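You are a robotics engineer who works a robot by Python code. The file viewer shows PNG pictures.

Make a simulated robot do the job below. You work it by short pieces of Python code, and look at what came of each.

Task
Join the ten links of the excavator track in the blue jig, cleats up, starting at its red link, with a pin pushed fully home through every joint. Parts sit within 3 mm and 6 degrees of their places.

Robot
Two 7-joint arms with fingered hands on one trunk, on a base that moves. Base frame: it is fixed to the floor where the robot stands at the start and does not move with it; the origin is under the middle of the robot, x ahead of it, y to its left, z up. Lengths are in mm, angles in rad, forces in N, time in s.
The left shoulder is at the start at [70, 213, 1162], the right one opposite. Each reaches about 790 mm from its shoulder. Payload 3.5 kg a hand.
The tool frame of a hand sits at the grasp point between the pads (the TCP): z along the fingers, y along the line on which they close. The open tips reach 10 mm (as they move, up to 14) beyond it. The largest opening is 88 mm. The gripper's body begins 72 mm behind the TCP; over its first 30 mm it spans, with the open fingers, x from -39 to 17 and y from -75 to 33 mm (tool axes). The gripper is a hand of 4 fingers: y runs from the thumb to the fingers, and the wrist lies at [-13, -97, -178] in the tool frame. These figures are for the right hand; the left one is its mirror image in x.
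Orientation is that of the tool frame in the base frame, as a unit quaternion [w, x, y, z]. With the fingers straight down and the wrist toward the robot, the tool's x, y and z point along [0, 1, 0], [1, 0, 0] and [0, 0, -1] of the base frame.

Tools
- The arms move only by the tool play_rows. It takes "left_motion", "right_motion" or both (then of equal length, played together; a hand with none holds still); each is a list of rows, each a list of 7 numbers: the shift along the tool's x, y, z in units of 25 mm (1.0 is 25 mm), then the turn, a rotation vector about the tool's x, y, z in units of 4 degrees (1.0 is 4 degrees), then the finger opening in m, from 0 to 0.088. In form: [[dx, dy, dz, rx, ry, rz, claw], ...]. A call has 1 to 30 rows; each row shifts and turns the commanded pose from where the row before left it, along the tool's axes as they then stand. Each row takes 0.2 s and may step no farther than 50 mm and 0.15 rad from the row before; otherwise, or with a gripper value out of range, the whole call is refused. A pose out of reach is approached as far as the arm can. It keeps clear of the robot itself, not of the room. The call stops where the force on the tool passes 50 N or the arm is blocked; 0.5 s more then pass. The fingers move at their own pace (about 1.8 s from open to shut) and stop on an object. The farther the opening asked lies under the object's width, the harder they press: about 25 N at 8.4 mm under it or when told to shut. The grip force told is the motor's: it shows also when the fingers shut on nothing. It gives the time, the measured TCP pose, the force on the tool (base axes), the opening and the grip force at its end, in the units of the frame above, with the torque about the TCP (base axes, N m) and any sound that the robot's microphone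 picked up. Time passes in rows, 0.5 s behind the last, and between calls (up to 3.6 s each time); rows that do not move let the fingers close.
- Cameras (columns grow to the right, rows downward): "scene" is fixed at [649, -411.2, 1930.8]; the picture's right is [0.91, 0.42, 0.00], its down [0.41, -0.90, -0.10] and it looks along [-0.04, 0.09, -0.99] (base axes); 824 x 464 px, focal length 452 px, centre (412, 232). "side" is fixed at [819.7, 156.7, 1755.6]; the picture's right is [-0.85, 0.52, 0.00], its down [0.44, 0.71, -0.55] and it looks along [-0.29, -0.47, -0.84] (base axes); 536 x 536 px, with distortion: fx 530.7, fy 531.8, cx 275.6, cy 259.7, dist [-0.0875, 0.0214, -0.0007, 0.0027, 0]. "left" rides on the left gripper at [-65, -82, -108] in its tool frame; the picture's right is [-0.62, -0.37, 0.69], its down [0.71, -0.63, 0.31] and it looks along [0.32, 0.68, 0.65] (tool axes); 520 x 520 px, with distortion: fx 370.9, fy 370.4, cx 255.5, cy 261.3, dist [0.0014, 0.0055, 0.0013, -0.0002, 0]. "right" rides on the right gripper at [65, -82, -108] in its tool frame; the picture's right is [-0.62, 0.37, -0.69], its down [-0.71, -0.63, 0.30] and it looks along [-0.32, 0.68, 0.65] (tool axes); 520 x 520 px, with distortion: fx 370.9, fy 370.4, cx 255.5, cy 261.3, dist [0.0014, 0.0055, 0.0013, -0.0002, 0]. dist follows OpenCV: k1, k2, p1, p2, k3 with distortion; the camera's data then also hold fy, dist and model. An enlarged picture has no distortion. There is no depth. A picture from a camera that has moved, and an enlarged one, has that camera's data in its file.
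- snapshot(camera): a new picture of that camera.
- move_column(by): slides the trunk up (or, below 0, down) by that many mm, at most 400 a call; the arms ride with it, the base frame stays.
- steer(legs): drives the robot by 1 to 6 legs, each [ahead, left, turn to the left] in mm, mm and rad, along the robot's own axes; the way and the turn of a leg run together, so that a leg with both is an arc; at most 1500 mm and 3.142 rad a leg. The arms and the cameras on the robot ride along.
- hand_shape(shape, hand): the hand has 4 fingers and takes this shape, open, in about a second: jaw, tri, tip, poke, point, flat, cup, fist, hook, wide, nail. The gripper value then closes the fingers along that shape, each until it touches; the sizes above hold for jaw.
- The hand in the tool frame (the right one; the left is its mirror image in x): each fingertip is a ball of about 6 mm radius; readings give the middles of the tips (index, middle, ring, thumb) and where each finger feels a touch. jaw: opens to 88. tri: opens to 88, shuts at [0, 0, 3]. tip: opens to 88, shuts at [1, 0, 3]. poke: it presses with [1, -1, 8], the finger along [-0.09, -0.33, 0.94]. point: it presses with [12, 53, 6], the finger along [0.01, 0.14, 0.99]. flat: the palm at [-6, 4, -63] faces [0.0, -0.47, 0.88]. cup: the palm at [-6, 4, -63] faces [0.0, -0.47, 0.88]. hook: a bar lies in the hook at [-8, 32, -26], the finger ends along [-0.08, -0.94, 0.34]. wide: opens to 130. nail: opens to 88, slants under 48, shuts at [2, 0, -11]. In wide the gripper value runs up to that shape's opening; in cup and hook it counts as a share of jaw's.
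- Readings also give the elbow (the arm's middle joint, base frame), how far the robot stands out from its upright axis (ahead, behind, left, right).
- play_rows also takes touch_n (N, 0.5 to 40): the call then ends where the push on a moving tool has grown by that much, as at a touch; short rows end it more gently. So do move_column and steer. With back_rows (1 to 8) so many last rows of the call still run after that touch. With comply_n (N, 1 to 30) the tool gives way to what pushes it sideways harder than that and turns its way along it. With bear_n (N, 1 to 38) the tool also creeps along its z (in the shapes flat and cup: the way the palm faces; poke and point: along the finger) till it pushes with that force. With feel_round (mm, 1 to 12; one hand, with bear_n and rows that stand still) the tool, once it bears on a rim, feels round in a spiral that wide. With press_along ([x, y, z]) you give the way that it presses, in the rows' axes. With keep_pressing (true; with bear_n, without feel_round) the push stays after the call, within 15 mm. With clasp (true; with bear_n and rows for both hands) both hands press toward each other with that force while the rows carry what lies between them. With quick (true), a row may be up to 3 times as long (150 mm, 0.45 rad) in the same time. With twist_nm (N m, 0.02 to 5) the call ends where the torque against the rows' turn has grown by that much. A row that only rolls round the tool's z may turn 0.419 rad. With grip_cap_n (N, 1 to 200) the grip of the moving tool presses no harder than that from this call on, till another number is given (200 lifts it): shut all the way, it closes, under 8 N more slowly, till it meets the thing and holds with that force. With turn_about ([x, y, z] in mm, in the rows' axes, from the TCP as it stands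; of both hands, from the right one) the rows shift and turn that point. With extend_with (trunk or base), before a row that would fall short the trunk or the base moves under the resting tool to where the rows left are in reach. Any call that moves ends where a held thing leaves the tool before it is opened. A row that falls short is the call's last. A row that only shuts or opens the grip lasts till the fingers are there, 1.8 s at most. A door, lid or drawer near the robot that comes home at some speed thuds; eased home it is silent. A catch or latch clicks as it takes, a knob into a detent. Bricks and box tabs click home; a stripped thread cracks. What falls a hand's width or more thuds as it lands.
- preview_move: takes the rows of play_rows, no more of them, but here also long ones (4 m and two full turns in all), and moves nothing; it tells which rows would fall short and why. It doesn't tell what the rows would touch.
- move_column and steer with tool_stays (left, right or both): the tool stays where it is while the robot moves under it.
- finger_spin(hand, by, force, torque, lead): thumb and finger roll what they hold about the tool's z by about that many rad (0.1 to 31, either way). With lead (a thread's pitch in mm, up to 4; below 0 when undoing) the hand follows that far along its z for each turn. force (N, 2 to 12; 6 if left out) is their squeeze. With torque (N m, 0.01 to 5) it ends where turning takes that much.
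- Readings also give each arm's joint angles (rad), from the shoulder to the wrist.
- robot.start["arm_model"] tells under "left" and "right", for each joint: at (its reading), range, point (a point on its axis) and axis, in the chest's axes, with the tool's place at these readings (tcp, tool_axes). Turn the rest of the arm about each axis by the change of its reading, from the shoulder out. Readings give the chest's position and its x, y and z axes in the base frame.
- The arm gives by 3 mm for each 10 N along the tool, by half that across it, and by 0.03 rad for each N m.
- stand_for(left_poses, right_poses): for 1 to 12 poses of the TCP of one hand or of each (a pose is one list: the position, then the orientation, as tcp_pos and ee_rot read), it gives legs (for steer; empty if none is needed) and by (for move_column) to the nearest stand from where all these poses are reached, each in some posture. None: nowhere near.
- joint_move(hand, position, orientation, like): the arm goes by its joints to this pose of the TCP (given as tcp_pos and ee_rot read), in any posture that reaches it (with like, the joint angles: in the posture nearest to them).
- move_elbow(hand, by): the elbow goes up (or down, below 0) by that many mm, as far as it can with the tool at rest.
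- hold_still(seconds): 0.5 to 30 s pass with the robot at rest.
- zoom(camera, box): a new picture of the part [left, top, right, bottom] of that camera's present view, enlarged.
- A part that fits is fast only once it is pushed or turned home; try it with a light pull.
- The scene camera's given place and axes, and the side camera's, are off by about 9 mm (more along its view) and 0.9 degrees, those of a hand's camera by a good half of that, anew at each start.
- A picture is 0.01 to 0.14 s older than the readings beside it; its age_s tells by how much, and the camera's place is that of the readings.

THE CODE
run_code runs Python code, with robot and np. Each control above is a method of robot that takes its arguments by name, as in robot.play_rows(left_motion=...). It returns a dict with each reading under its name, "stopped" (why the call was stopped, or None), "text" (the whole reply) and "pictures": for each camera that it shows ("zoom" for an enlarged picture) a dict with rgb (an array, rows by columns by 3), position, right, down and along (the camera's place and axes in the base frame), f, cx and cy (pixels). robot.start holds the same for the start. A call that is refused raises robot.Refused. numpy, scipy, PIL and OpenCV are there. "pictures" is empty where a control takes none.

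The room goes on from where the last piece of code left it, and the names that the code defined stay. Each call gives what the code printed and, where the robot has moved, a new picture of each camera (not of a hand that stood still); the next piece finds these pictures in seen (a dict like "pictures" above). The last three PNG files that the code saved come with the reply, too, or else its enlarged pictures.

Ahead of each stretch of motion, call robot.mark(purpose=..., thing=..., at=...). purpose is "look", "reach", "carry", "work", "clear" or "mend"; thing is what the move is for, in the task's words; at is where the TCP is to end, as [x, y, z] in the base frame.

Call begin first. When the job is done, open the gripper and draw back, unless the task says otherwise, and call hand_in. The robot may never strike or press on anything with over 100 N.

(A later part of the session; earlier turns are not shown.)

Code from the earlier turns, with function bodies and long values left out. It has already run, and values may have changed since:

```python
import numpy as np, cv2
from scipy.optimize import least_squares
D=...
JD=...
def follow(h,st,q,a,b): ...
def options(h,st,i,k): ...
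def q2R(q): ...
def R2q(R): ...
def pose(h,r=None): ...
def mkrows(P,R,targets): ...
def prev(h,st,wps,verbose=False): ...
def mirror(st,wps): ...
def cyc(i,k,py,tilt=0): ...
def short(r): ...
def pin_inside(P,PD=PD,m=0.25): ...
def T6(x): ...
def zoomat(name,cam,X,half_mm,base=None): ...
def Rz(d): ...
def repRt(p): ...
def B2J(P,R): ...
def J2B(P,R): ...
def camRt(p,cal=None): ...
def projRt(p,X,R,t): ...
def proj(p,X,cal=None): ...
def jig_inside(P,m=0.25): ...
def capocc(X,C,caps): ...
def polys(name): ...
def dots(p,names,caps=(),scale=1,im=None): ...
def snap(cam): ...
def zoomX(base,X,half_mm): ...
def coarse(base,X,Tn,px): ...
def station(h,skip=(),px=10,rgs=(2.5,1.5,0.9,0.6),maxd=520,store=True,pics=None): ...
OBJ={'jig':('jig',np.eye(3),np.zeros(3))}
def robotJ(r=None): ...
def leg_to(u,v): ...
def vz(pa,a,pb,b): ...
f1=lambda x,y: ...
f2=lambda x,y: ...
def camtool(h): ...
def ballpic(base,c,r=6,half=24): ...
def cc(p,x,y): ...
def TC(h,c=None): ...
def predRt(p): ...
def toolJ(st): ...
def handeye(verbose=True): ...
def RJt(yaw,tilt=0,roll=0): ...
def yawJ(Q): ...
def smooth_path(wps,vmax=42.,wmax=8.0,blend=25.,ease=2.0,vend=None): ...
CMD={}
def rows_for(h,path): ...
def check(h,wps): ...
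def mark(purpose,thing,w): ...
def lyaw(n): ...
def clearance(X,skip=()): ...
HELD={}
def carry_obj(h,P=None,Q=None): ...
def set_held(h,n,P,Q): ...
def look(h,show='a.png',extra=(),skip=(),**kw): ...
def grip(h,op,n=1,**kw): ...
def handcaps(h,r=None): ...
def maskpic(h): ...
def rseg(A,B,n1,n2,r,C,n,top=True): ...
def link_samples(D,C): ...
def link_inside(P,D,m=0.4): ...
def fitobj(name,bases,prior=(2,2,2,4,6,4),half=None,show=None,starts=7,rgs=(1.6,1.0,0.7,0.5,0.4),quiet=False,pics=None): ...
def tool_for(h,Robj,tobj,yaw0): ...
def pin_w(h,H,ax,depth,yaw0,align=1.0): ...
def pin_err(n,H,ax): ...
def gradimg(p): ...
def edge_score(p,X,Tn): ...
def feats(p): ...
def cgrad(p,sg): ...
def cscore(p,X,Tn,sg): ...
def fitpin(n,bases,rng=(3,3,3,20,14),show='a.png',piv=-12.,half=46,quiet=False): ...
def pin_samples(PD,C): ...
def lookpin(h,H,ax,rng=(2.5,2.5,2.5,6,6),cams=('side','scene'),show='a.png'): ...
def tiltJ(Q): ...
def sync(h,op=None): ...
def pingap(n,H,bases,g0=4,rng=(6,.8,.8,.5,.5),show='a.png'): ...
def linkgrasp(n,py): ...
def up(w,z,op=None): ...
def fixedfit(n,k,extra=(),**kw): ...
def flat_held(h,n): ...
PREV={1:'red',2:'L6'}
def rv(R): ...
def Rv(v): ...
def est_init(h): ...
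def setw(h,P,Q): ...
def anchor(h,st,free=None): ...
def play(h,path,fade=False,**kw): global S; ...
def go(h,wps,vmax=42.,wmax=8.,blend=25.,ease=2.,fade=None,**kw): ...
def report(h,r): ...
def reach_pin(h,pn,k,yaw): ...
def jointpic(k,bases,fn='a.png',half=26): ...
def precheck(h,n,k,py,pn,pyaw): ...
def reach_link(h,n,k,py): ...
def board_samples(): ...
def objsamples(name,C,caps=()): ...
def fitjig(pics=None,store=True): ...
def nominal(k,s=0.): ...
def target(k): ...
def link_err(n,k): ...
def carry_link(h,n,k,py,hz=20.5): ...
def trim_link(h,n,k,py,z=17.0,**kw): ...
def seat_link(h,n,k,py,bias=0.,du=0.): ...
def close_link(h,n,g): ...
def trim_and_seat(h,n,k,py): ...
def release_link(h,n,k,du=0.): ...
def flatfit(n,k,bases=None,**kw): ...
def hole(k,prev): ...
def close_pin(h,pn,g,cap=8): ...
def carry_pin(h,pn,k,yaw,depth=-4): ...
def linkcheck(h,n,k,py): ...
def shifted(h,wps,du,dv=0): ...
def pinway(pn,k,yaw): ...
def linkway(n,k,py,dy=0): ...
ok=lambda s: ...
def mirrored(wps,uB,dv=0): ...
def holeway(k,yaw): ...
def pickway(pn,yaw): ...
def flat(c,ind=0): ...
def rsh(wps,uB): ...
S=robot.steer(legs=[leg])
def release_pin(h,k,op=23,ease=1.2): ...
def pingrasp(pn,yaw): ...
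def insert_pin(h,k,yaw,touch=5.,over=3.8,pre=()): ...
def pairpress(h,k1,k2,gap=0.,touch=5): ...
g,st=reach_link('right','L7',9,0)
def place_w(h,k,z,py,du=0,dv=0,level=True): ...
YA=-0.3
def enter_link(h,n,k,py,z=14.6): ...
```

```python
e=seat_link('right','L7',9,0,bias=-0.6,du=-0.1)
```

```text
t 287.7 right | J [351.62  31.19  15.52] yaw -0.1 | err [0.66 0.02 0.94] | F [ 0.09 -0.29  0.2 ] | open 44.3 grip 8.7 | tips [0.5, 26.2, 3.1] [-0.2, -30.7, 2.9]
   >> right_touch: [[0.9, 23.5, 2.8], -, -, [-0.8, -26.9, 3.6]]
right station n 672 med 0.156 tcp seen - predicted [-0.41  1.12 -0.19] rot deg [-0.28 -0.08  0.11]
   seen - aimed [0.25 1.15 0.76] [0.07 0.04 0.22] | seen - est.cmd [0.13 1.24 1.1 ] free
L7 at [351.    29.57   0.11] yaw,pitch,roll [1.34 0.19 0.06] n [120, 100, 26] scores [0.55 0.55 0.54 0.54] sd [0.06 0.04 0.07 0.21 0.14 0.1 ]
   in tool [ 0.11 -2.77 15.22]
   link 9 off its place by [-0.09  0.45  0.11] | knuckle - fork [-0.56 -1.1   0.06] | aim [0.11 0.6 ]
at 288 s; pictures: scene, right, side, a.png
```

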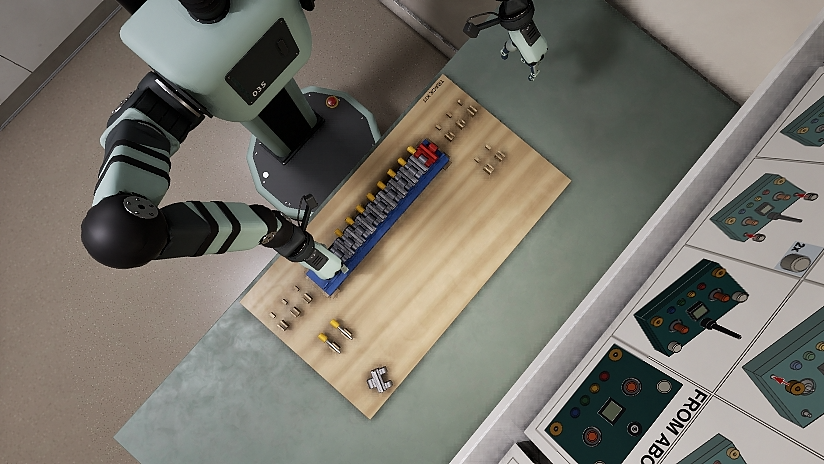

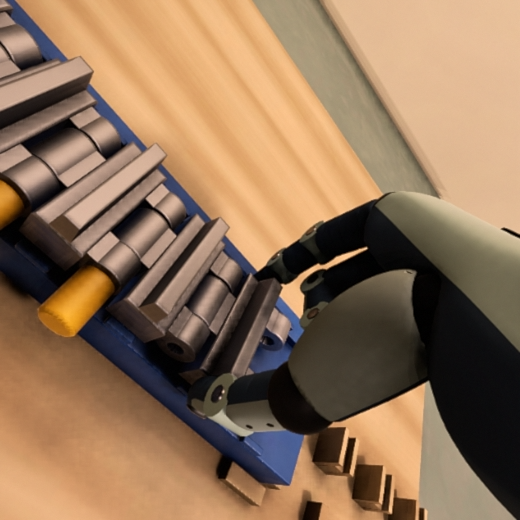

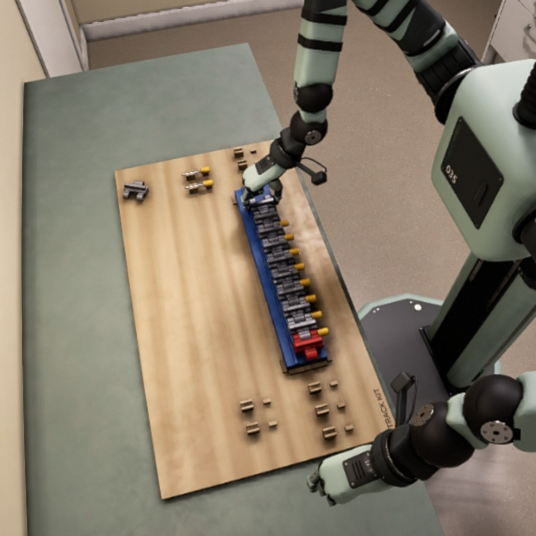

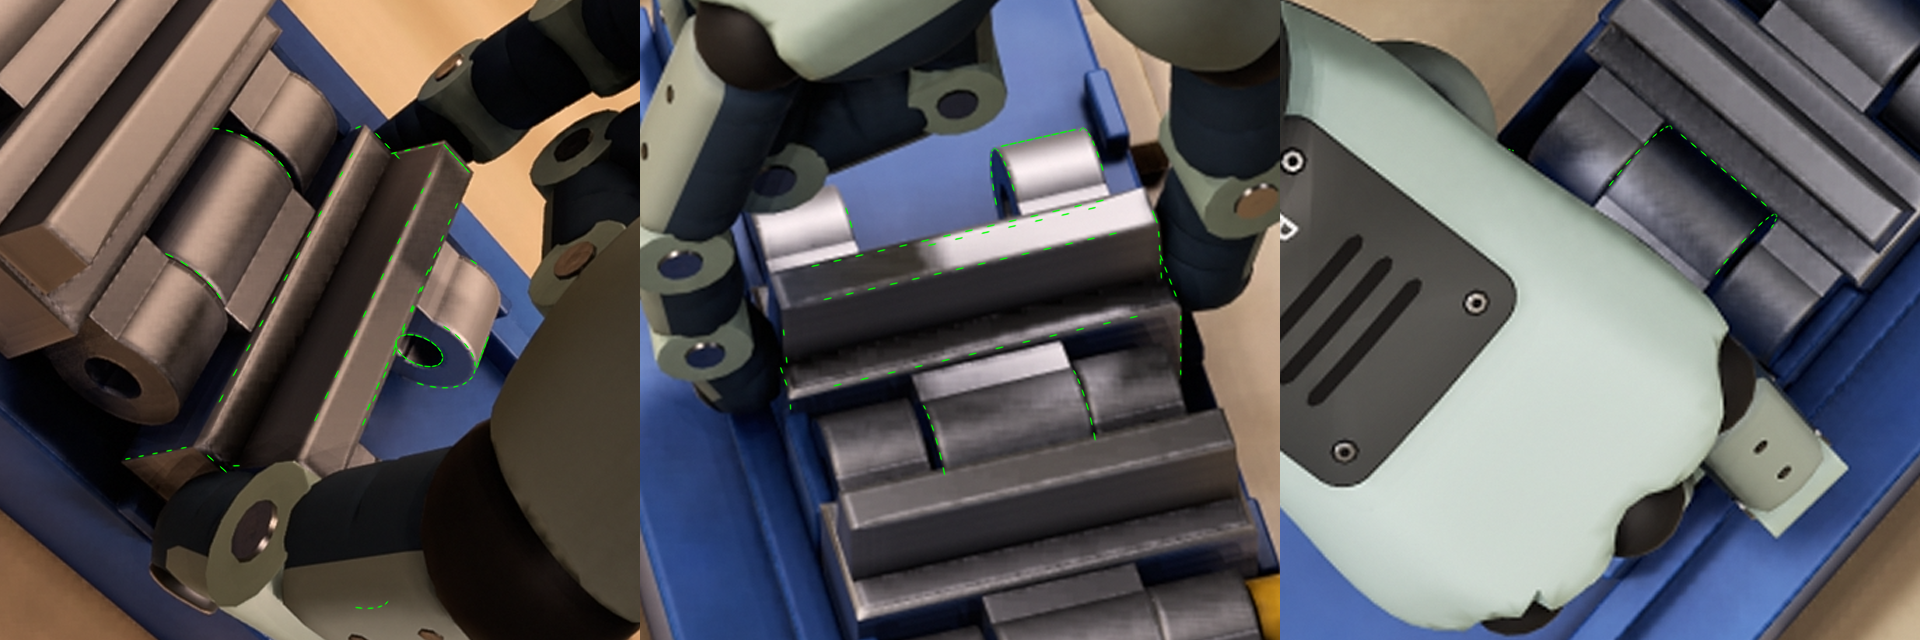

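```python
PREV[10]='L7'
release_link('right','L7',9)
assert S['right_gripper_width']>45
g,st=reach_pin('right','P8',9,-90)
fitjig();flatfit('L5',7);flatfit('L8',8);flatfit('L7',9)
jointpic(8.5,[snap('side'),snap('scene')],'b.png',half=55)
print(g,CMD['right']['w'])
```

```text
t 288.4 right | J [350.32  30.27  13.6 ] yaw -0.1 | err [-0.89 -2.04 -1.73] | F [-0.54  0.05  1.3 ] | open 48.6 grip 0.0 | tips [-0.7, 28.0, 3.3] [-0.8, -33.0, 3.3]
   >> right_touch: [-, -, -, [-0.9, -27.6, 2.9]]
right station n 681 med 0.148 tcp seen - predicted [0.54 2.12 0.24] rot deg [-0.08 -0.05  0.12]
   seen - aimed [-0.35  0.08 -1.49] [0.11 0.   0.02] | seen - est.cmd [-0.25  1.01 -0.66] free
t 292.2 right | J [458.03 121.11  -3.43] yaw -89.8 | err [ 0.06 -0.3   0.27] | F [ 0.97 -0.44  0.3 ] | open 26.6 grip 0.0 | tips [-0.1, 18.8, 2.7] [0.3, -20.9, 1.5]
right station n 108 med 0.085 tcp seen - predicted [ 0.39 -0.26  0.23] rot deg [-0.25 -0.09  0.05]
   seen - aimed [ 0.45 -0.57  0.5 ] [ 0.01 -0.16  0.23] | seen - est.cmd [ 0.45 -0.57  0.5 ] free
   pin in tool [13.87 -0.4   2.2 ]
jig: left end [0.13 0.65] right end [ 0.13 -0.05] yaw -0.10 1022
L5 at [278.59  30.17   0.27] yaw,pitch,roll [ 0.27  0.17 -0.07] n [148, 105] scores [0.42 0.41 0.41 0.41] sd [0.05 0.04 0.08 0.18 0.15 0.11]
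   link 7 off its place by [-0.26  0.99  0.27] | knuckle - fork [-0.48 -0.11  0.53] | aim [0.05 0.54]
L8 at [315.07  29.62   0.15] yaw,pitch,roll [ 0.27  0.13 -0.25] n [141, 22] scores [0.26 0.26 0.25 0.25] sd [0.08 0.05 0.12 0.25 0.15 0.16]
   link 8 off its place by [-0.08  0.54  0.15] | knuckle - fork [ 0.17 -0.69 -0.02] | aim [-0.07  0.6 ]
L7 at [350.74  29.83  -0.02] yaw,pitch,roll [ 0.72  0.29 -0.09] n [145, 7] scores [0.28 0.27 0.27 0.27] sd [0.19 0.06 0.24 0.2  0.15 0.13]
   link 9 off its place by [-0.7   0.78 -0.02] | knuckle - fork [-0.61 -0.13 -0.04] | aim [-0.03  0.34]
[457.96 121.41  -3.71 -90.     0.    26.  ] [458.41 120.84  -3.21 -89.77   0.01  26.  ]
at 292 s; pictures: scene, right, side, b.png
```

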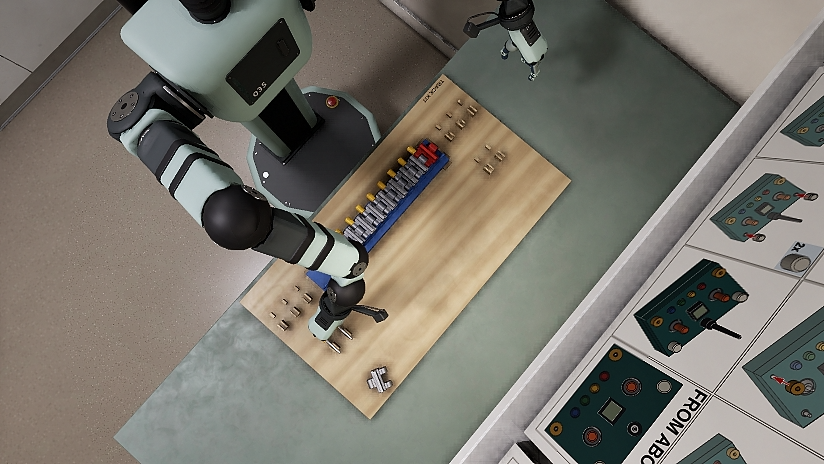

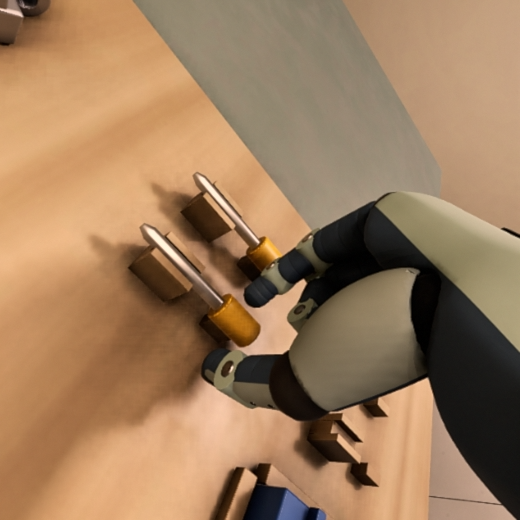

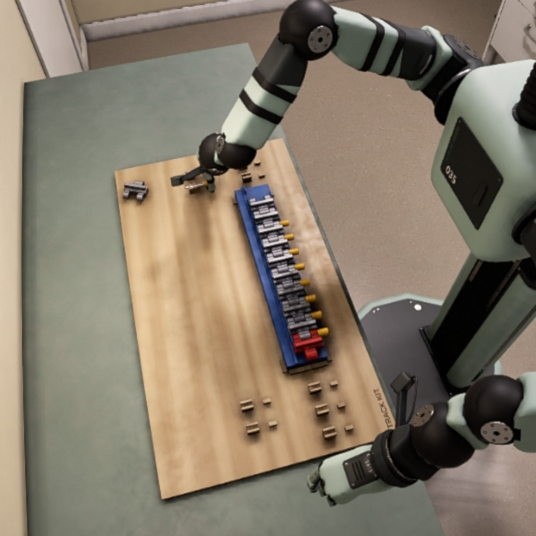

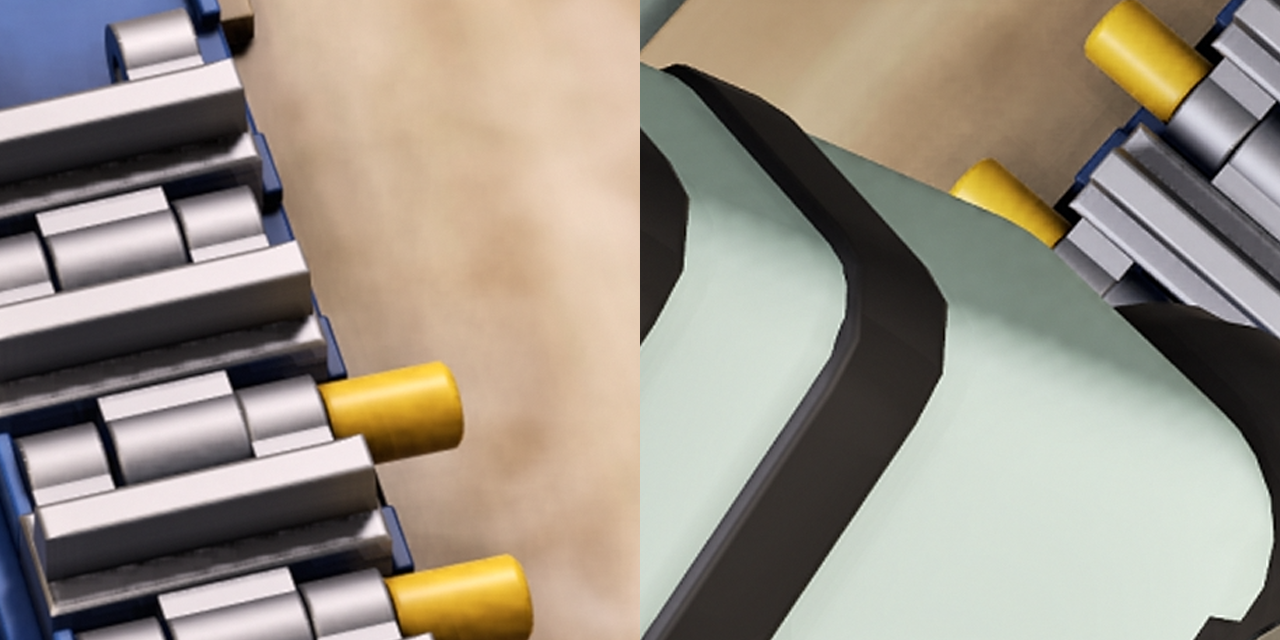

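```python
for n,k in(('L5',7),('L8',8),('L7',9)):flatfit(n,k,[snap('side')])
def close_pin2(h,pn,g):
    close_pin(h,pn,g);tp=np.array(S[h+'_fingertips']);n,Rr,tr=HELD[h];tr=tr.copy();tr[1]=0.85*(tp[0,1]+tp[3,1])/2;HELD[h]=(n,Rr,tr);print('   y in tool',tr[1])
    assert S[h+'_finger_force']>5 and S[h+'_touch'][0] is not None
close_pin2('right','P8',g)
H,st=carry_pin('right','P8',9,-90,depth=-3.5)
```

```text
L5 at [278.85  29.99  -0.19] yaw,pitch,roll [ 0.36  0.05 -0.02] n [149] scores [0.59 0.59 0.58 0.58] sd [0.09 0.05 0.12 0.16 0.14 0.13]
   link 7 off its place by [-0.02  0.81 -0.19] | knuckle - fork [-0.24 -0.32  0.03] | aim [0.05 0.54]
L8 at [315.36  29.53  -0.19] yaw,pitch,roll [ 0.31  0.1  -0.24] n [143] scores [0.58 0.58 0.58 0.57] sd [0.1  0.05 0.12 0.27 0.16 0.17]
   link 8 off its place by [ 0.2   0.44 -0.19] | knuckle - fork [ 0.21 -0.65  0.05] | aim [-0.01  0.53]
L7 at [350.95  29.84  -0.19] yaw,pitch,roll [ 0.74  0.3  -0.13] n [142] scores [0.65 0.64 0.64 0.64] sd [0.11 0.05 0.12 0.21 0.14 0.12]
   link 9 off its place by [-0.48  0.79 -0.19] | knuckle - fork [-0.67 -0.04  0.13] | aim [0.05 0.29]
t 294.4 right | J [457.45 120.93  -3.03] yaw -89.8 | err [-0.97  0.09  0.18] | F [ 0.65 -0.43 -0.  ] | open 8.0 grip 8.2 | tips [0.7, 9.5, 4.0] [1.3, -11.4, 2.5]
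   >> right_touch: [[0.5, 5.5, 2.4], -, -, [0.5, -6.9, 2.7]]
   in tool [13.87 -0.3   2.2 ]
   y in tool -0.8075000000000001
t 297.5 right | J [332.34 -52.85   8.95] yaw -89.8 | err [-1.95  0.29 -1.51] | F [0.23 0.28 0.  ] | open 7.9 grip 7.5 | tips [0.3, 7.7, 4.7] [1.3, -11.4, 2.5]
   >> right_touch: [[0.9, 4.5, 3.4], -, -, [0.7, -7.7, 1.9]]
right station n 464 med 0.092 tcp seen - predicted [ 1.46 -0.52  1.06] rot deg [-0.14 -0.   -0.11]
   seen - aimed [-0.48 -0.23 -0.45] [ 0.   -0.09  0.07] | seen - est.cmd [-0.48 -0.23 -0.45] free
P8 at [332.5  -40.4    7.58] dir [ 0.67 -0.27] x [-0.89  0.59 -0.17 -0.51  0.26] scores [(61, 0.56), (58, 0.34), (58, 0.35)]
   in tool [12.97 -1.3   2.43]
   tip - hole [-0.64 -4.63 -0.87] head gap 47.92 axis off (u,z) deg [ 0.9  -0.27]
at 297 s; pictures: scene, right, side, a.png
```

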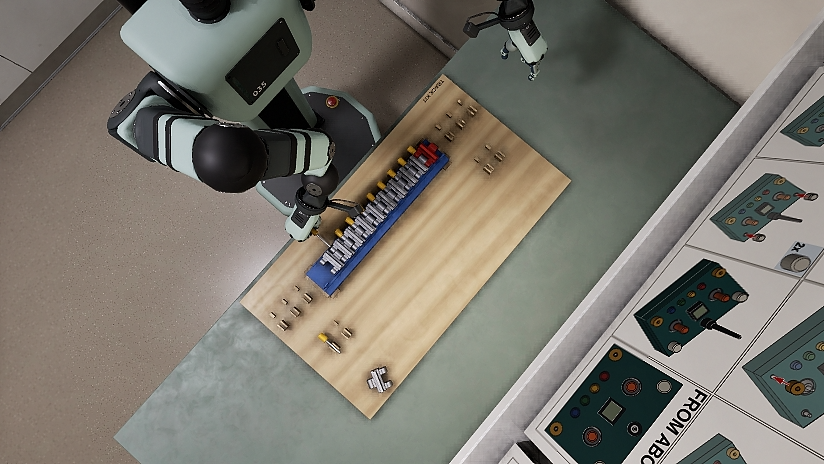

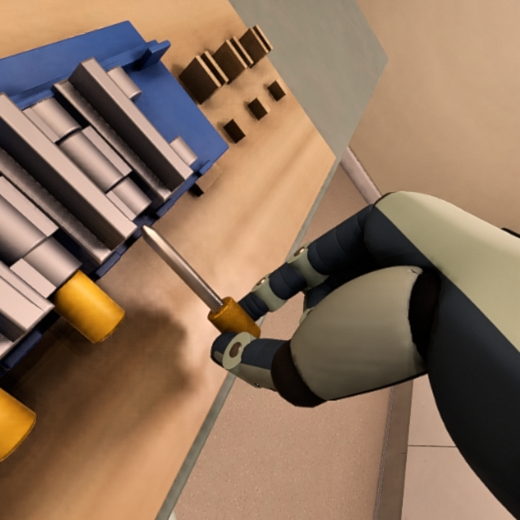

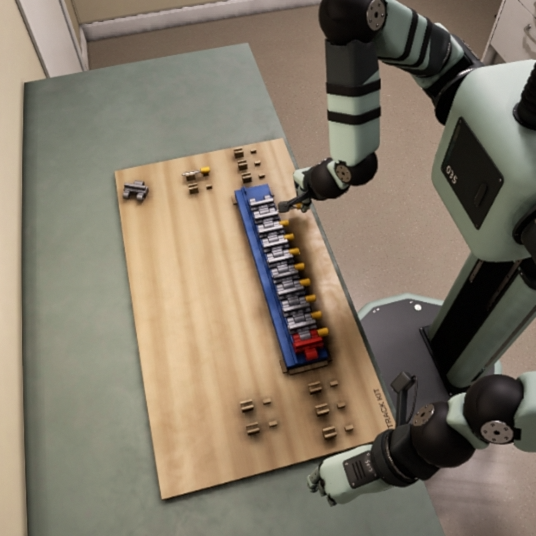

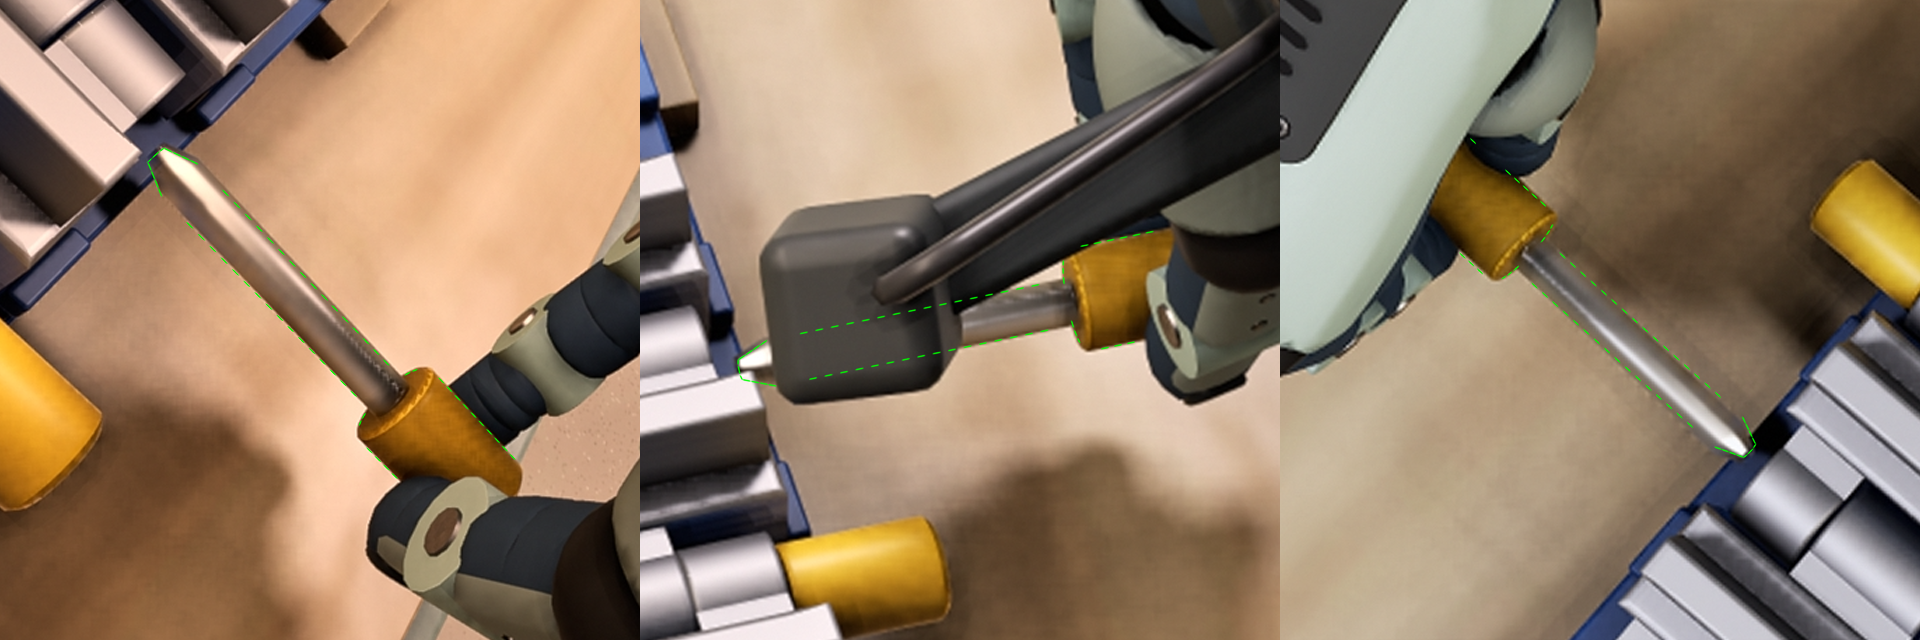

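```python
st=insert_pin('right',9,-90,over=3.0)
```

```text
t 301.5 right | J [334.89  -4.59  10.07] yaw -89.1 | err [-0.26 -1.85 -0.55] | F [-0.42 -2.42 -0.3 ] | open 7.9 grip 7.9 | tips [0.3, 7.7, 4.7] [-0.1, -11.7, 1.6]
   >> right_touch: [[1.3, 4.8, 4.4], -, -, [0.1, -7.9, 1.9]]
   >> stopped in row 16 (right hand): the force on the tool changed by as much as was asked; the commanded pose now lies on the row's line, as far along as the tool got
right station n 675 med 0.162 tcp seen - predicted [ 0.9  -0.44 -0.32] rot deg [ 0.04 -0.08  0.03]
   seen - aimed [ 0.9  -0.44 -0.32] [ 0.04 -0.04  0.03] | seen - est.cmd [ 0.9  -0.44 -0.32] 
   tip - hole [ 0.54 43.71 -0.86] head gap -0.41 axis off (u,z) deg [0.08 0.01]
at 302 s; pictures: scene, right, side, a.png
```

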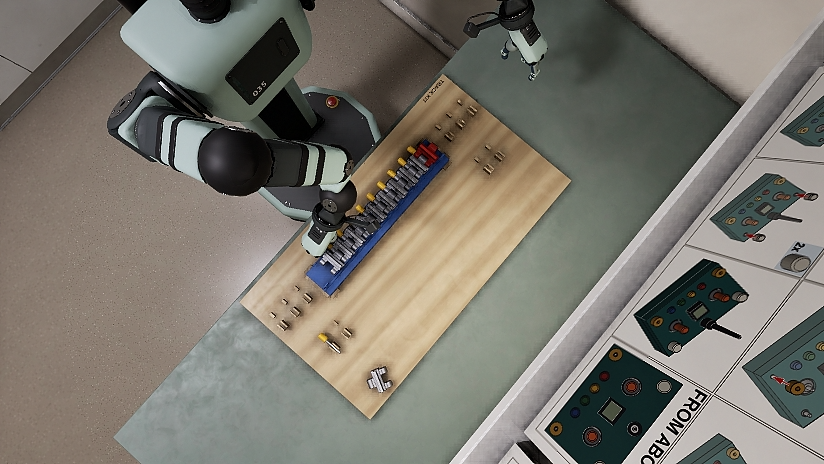

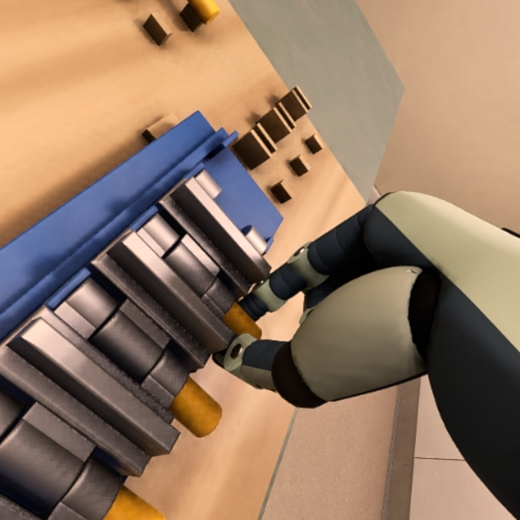

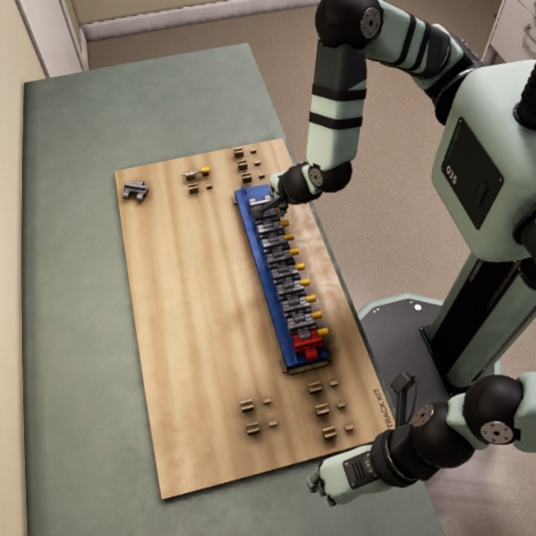

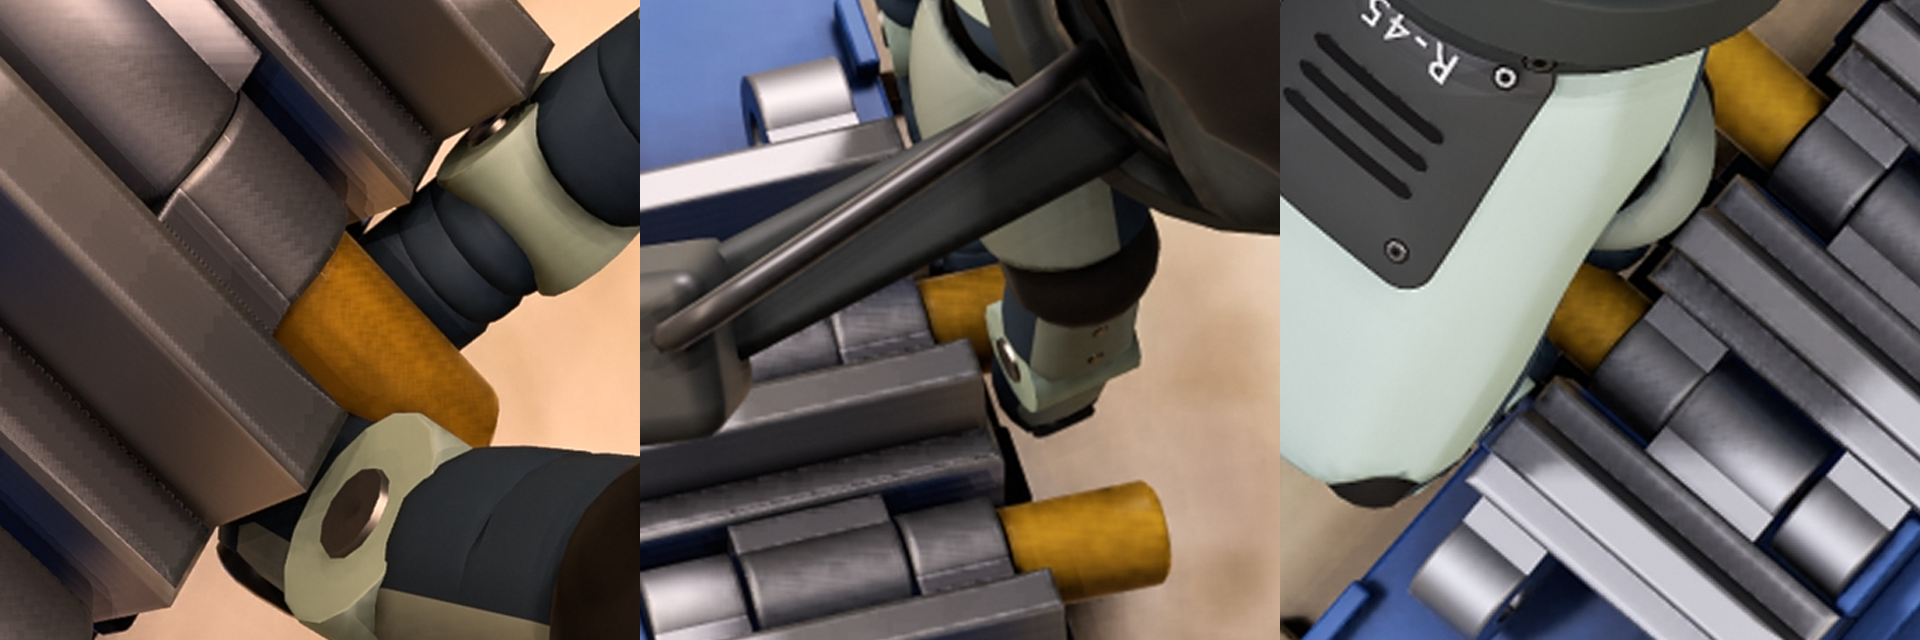

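```python
print(linkgrasp('L9',-180))
s=precheck('right','L9',10,-180,'P9',-90);print(s);assert ok(s)=='.'
w=release_pin('right',9,ease=1.0)
assert S['right_gripper_width']>13
GZ=16.1
g,st=reach_link('right','L9',10,-180)
print(g,CMD['right']['w'])
jointpic(8.5,[snap('side'),snap('scene')],'b.png',half=55)
```

```text
[488.4  282.81  -6.93 -26.75   0.    64.  ]
every row is in reach
t 303.5 right | J [335.08  -4.85  10.37] yaw -89.1 | err [-0.72  1.18  0.62] | F [ 0.17  0.47 -0.1 ] | open 21.8 grip 0.0 | tips [-0.5, 17.6, 3.5] [-0.1, -17.8, 3.0]
right station n 653 med 0.159 tcp seen - predicted [ 1.01 -0.54 -0.47] rot deg [ 0.18 -0.1   0.14]
   seen - aimed [0.29 0.64 0.16] [ 0.14 -0.06  0.11] | seen - est.cmd [ 1.19  0.2  -0.16] free
t 307.4 right | J [489.02 282.5   -4.72] yaw -27.1 | err [ 0.62 -0.31  1.71] | F [-1.06  0.41  0.2 ] | open 64.9 grip 0.0 | tips [-0.5, 36.9, 4.2] [-0.6, -39.0, 3.5]
right station n 207 med 0.059 tcp seen - predicted [-0.77  1.06 -0.17] rot deg [ 0.21 -0.15  0.09]
   seen - aimed [-0.15  0.76  1.54] [ 0.16  0.11 -0.26] | seen - est.cmd [-0.15  0.76  1.54] free
   link in tool [-0.53 -0.63 17.64]
[488.4  282.81  -6.43 -26.75   0.    64.  ] [488.25 283.56  -4.89 -27.02   0.17  64.  ]
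at 307 s; pictures: scene, right, side, c.png, b.png
```

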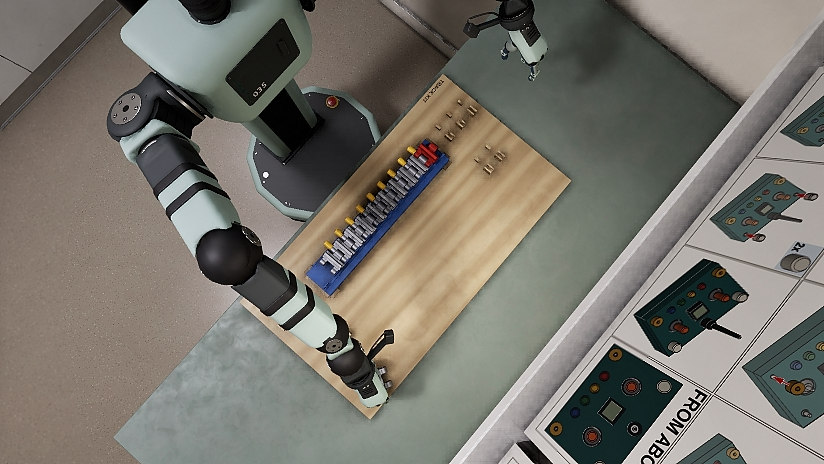

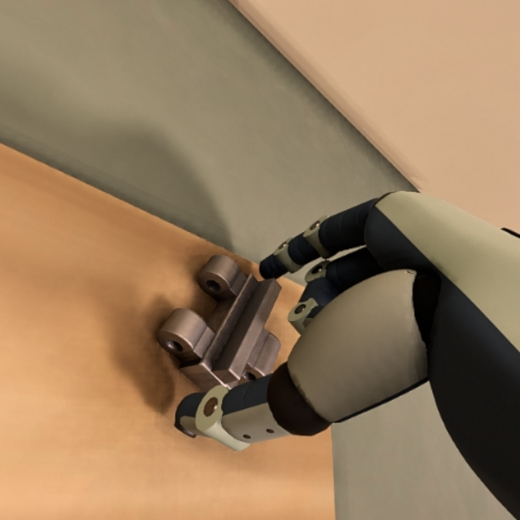

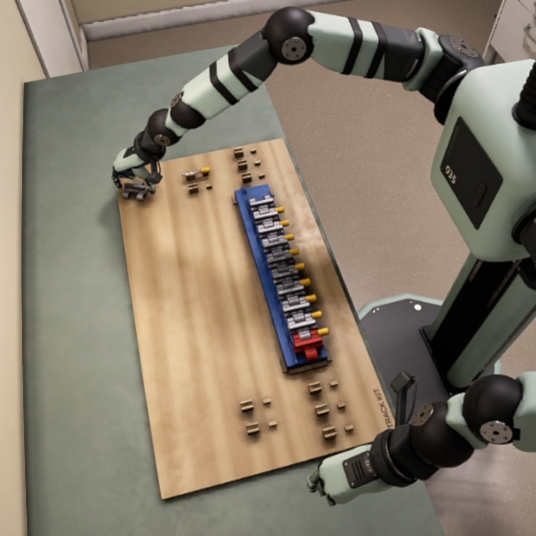

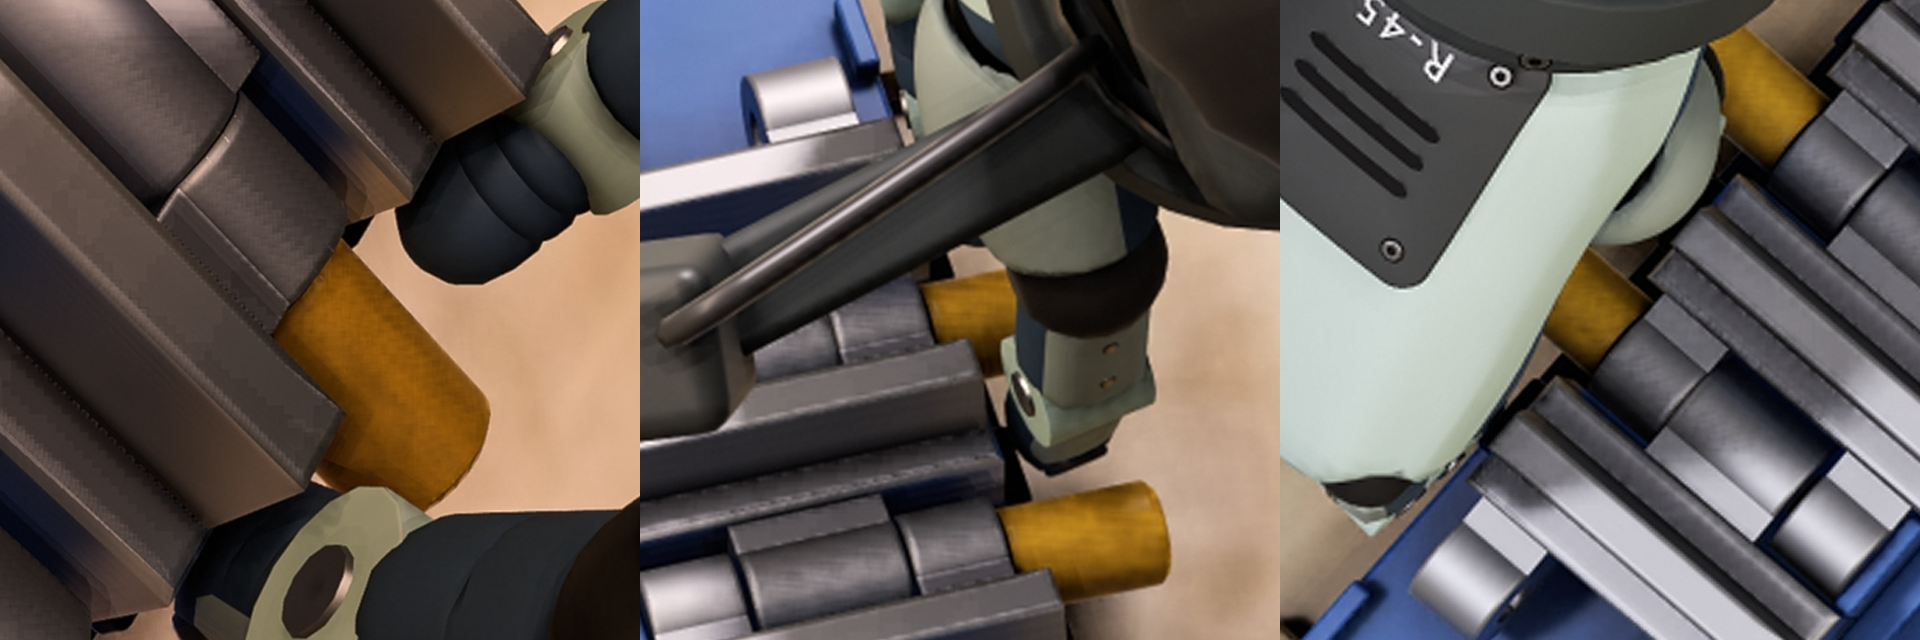

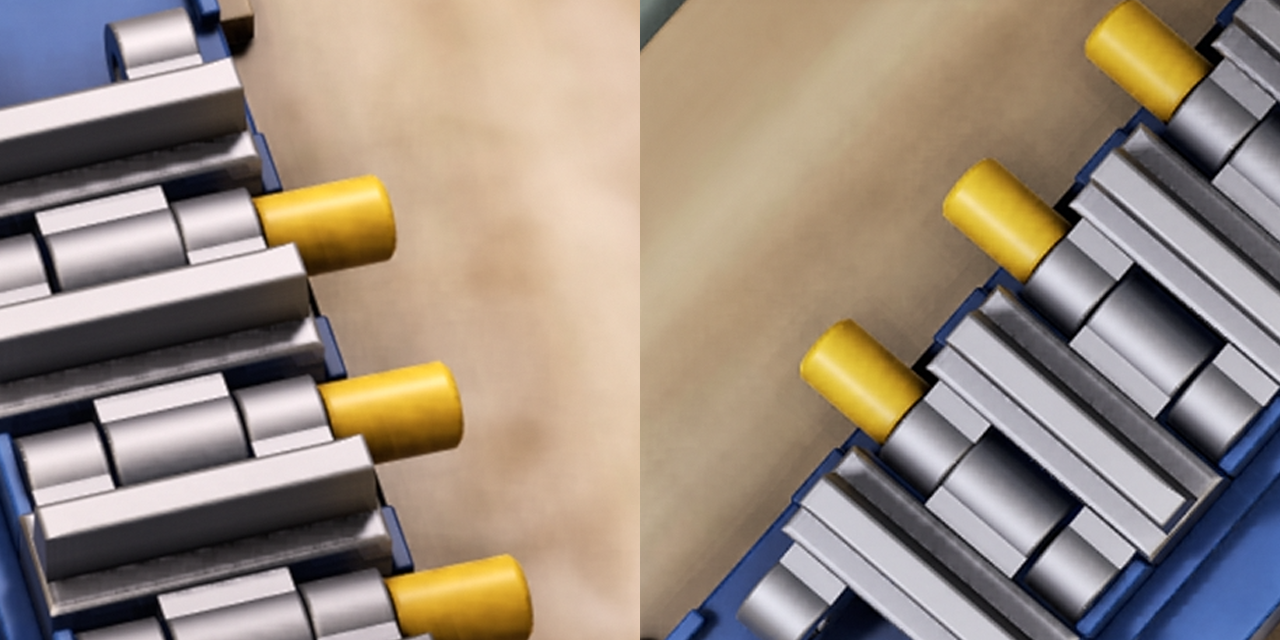

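```python
fitjig();flatfit('L8',8);flatfit('L7',9)
u10=JD['u0']+10*JD['pit']
s=check('right',[up(g,48),[u10,28,72,-180,0,41],[u10,28,36,-180,0,41],[u10,28,14,-180,0,41]]);print(s);assert ok(s)=='.'
close_link('right','L9',g)
assert 40<S['right_gripper_width']<48
print(place_w('right',10,20.5,-180))
st=carry_link('right','L9',10,-180)
```

```text
jig: left end [0.24 0.64] right end [0.24 0.07] yaw -0.08 1143
L8 at [314.92  30.18   0.2 ] yaw,pitch,roll [ 0.25  0.14 -0.09] n [143, 153] scores [0.52 0.52 0.52 0.52] sd [0.04 0.04 0.08 0.2  0.14 0.09]
   link 8 off its place by [-0.34  0.99  0.2 ] | knuckle - fork [-0.22  0.    0.45] | aim [-0.03  0.48]
L7 at [350.88  29.93   0.06] yaw,pitch,roll [ 0.73  0.12 -0.07] n [143, 159] scores [0.59 0.59 0.59 0.59] sd [0.05 0.03 0.08 0.17 0.14 0.08]
   link 9 off its place by [-0.68  0.78  0.06] | knuckle - fork [-0.34 -0.57 -0.06] | aim [-0.09  0.59]
every row is in reach
t 309.7 right | J [488.99 281.54  -6.83] yaw -26.6 | err [ 0.6  -1.26 -0.4 ] | F [-0.12  0.07 -0.2 ] | open 44.1 grip 7.1 | tips [-0.2, 29.1, 3.4] [-0.4, -30.0, 2.1]
   >> right_touch: [[-0.2, 24.3, 3.1], -, -, [-0.2, -26.1, 1.8]]
[ 387.71   29.67   36.6  -180.3     0.     41.  ]
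t 314.8 right | J [386.34  27.83  37.6 ] yaw 179.3 | err [-1.37 -1.85  1.  ] | F [-0.11 -0.66  0.1 ] | open 43.7 grip 8.3 | tips [0.3, 27.3, 2.0] [0.1, -30.0, 2.9]
   >> right_touch: [[1.1, 24.7, 2.4], -, -, [0.2, -26.0, 2.9]]
right station n 496 med 0.148 tcp seen - predicted [0.8  0.63 0.  ] rot deg [-0.18  0.04 -0.01]
   seen - aimed [-0.57 -1.22  1.01] [-0.26  0.11 -0.38] | seen - est.cmd [-0.57 -1.22  1.01] free
L9 at [387.02  29.87  20.9 ] yaw,pitch,roll [-1.14  0.93 -0.36] n [172, 75, 0] scores [0.72 0.72 0.72 0.71] sd [0.04 0.04 0.06 0.19 0.19 0.08]
   in tool [-0.1  -1.49 16.7 ]
   link 10 off its place by [-0.72  0.81 20.9 ] | knuckle - fork [-0.04  0.11 21.17] | aim [-0.17  0.56]
at 315 s; pictures: scene, right, side, a.png
```

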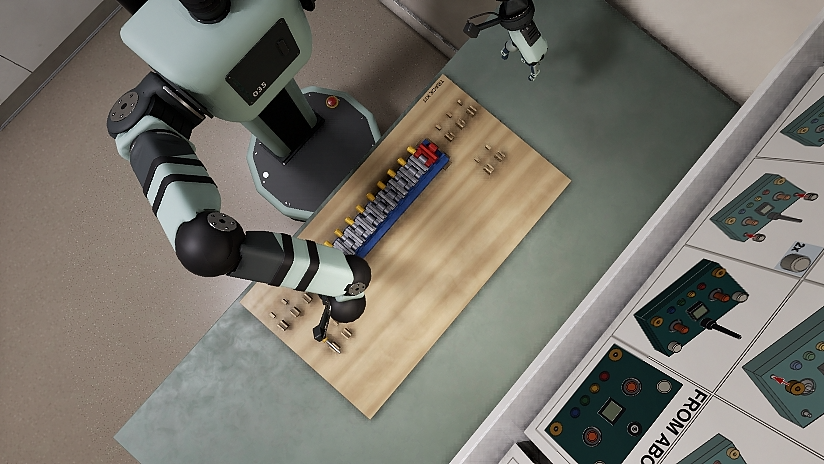

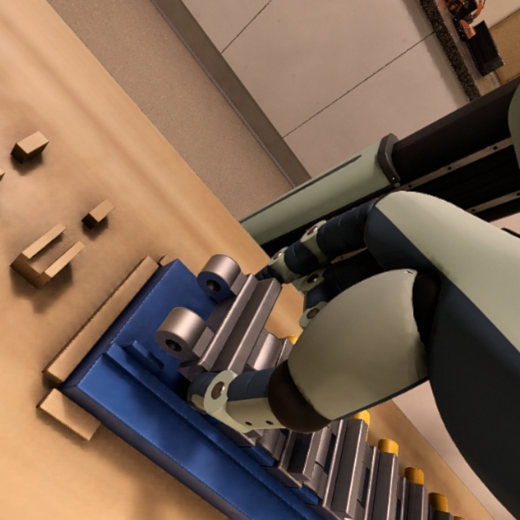

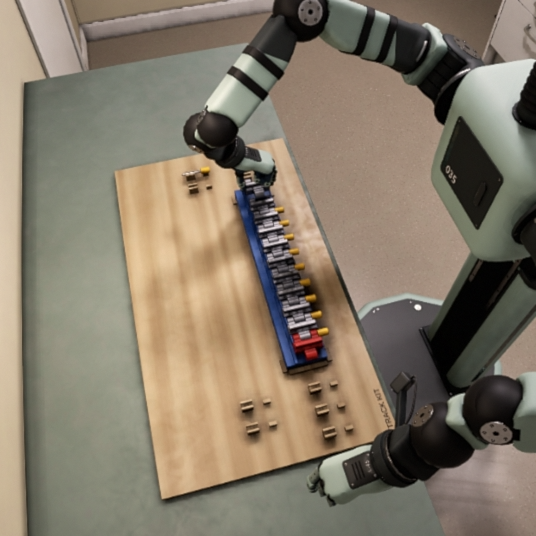

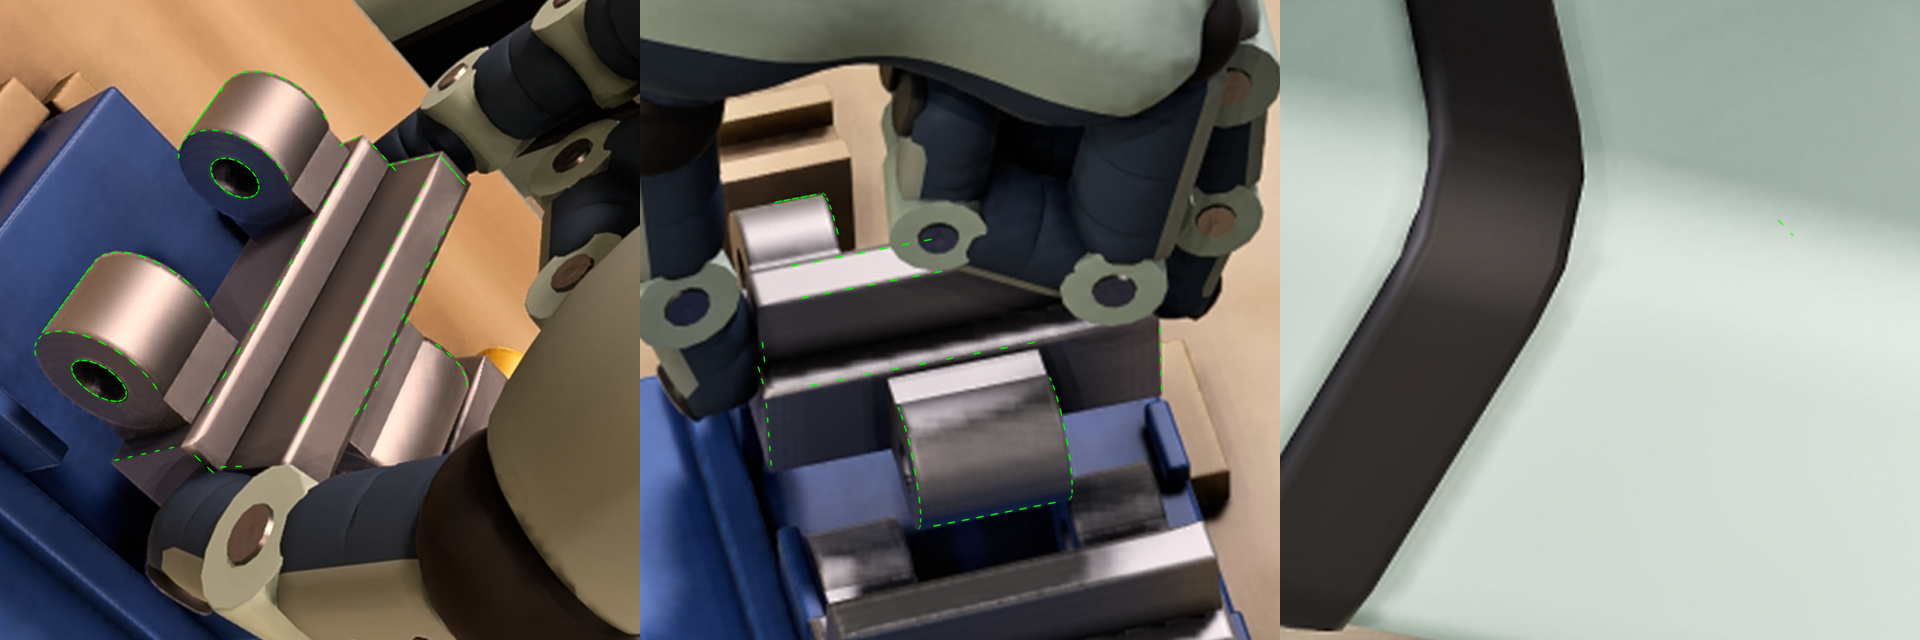

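```python
print(CMD['right']['w'],place_w('right',10,14.6,-180))
assert abs(CMD['right']['w'][3]+180)<5
e=enter_link('right','L9',10,-180)
```

```text
[ 387.13   28.45   37.61 -180.68   -0.11   41.  ] [ 387.57   28.17   31.3  -179.84    0.82   41.  ]
t 316.0 right | J [386.86  28.2   31.45] yaw -179.5 | err [-0.71  0.02  0.16] | F [-0.47  0.17 -0.6 ] | open 43.7 grip 7.9 | tips [0.3, 27.3, 2.0] [0.1, -30.0, 2.9]
   >> right_touch: [[0.4, 23.9, 2.2], -, -, [-0.4, -25.9, 3.1]]
right station n 429 med 0.171 tcp seen - predicted [ 0.59  0.27 -0.35] rot deg [-0.18  0.04 -0.16]
   seen - aimed [-0.13  0.29 -0.2 ] [0.4  0.29 0.15] | seen - est.cmd [-0.51 -0.52  0.47] free
L9 at [387.53  30.17  14.52] yaw,pitch,roll [-0.14  0.35  0.45] n [173, 76] scores [0.73 0.73 0.73 0.73] sd [0.03 0.04 0.06 0.17 0.19 0.08]
   in tool [-0.06 -1.59 16.58]
   link 10 off its place by [-0.3   1.   14.52] | knuckle - fork [ 0.38 -0.02 14.61] | aim [-0.17  0.56]
   back eye over the post by 0.17958552355281654
at 316 s; pictures: scene, right, side, b.png
```

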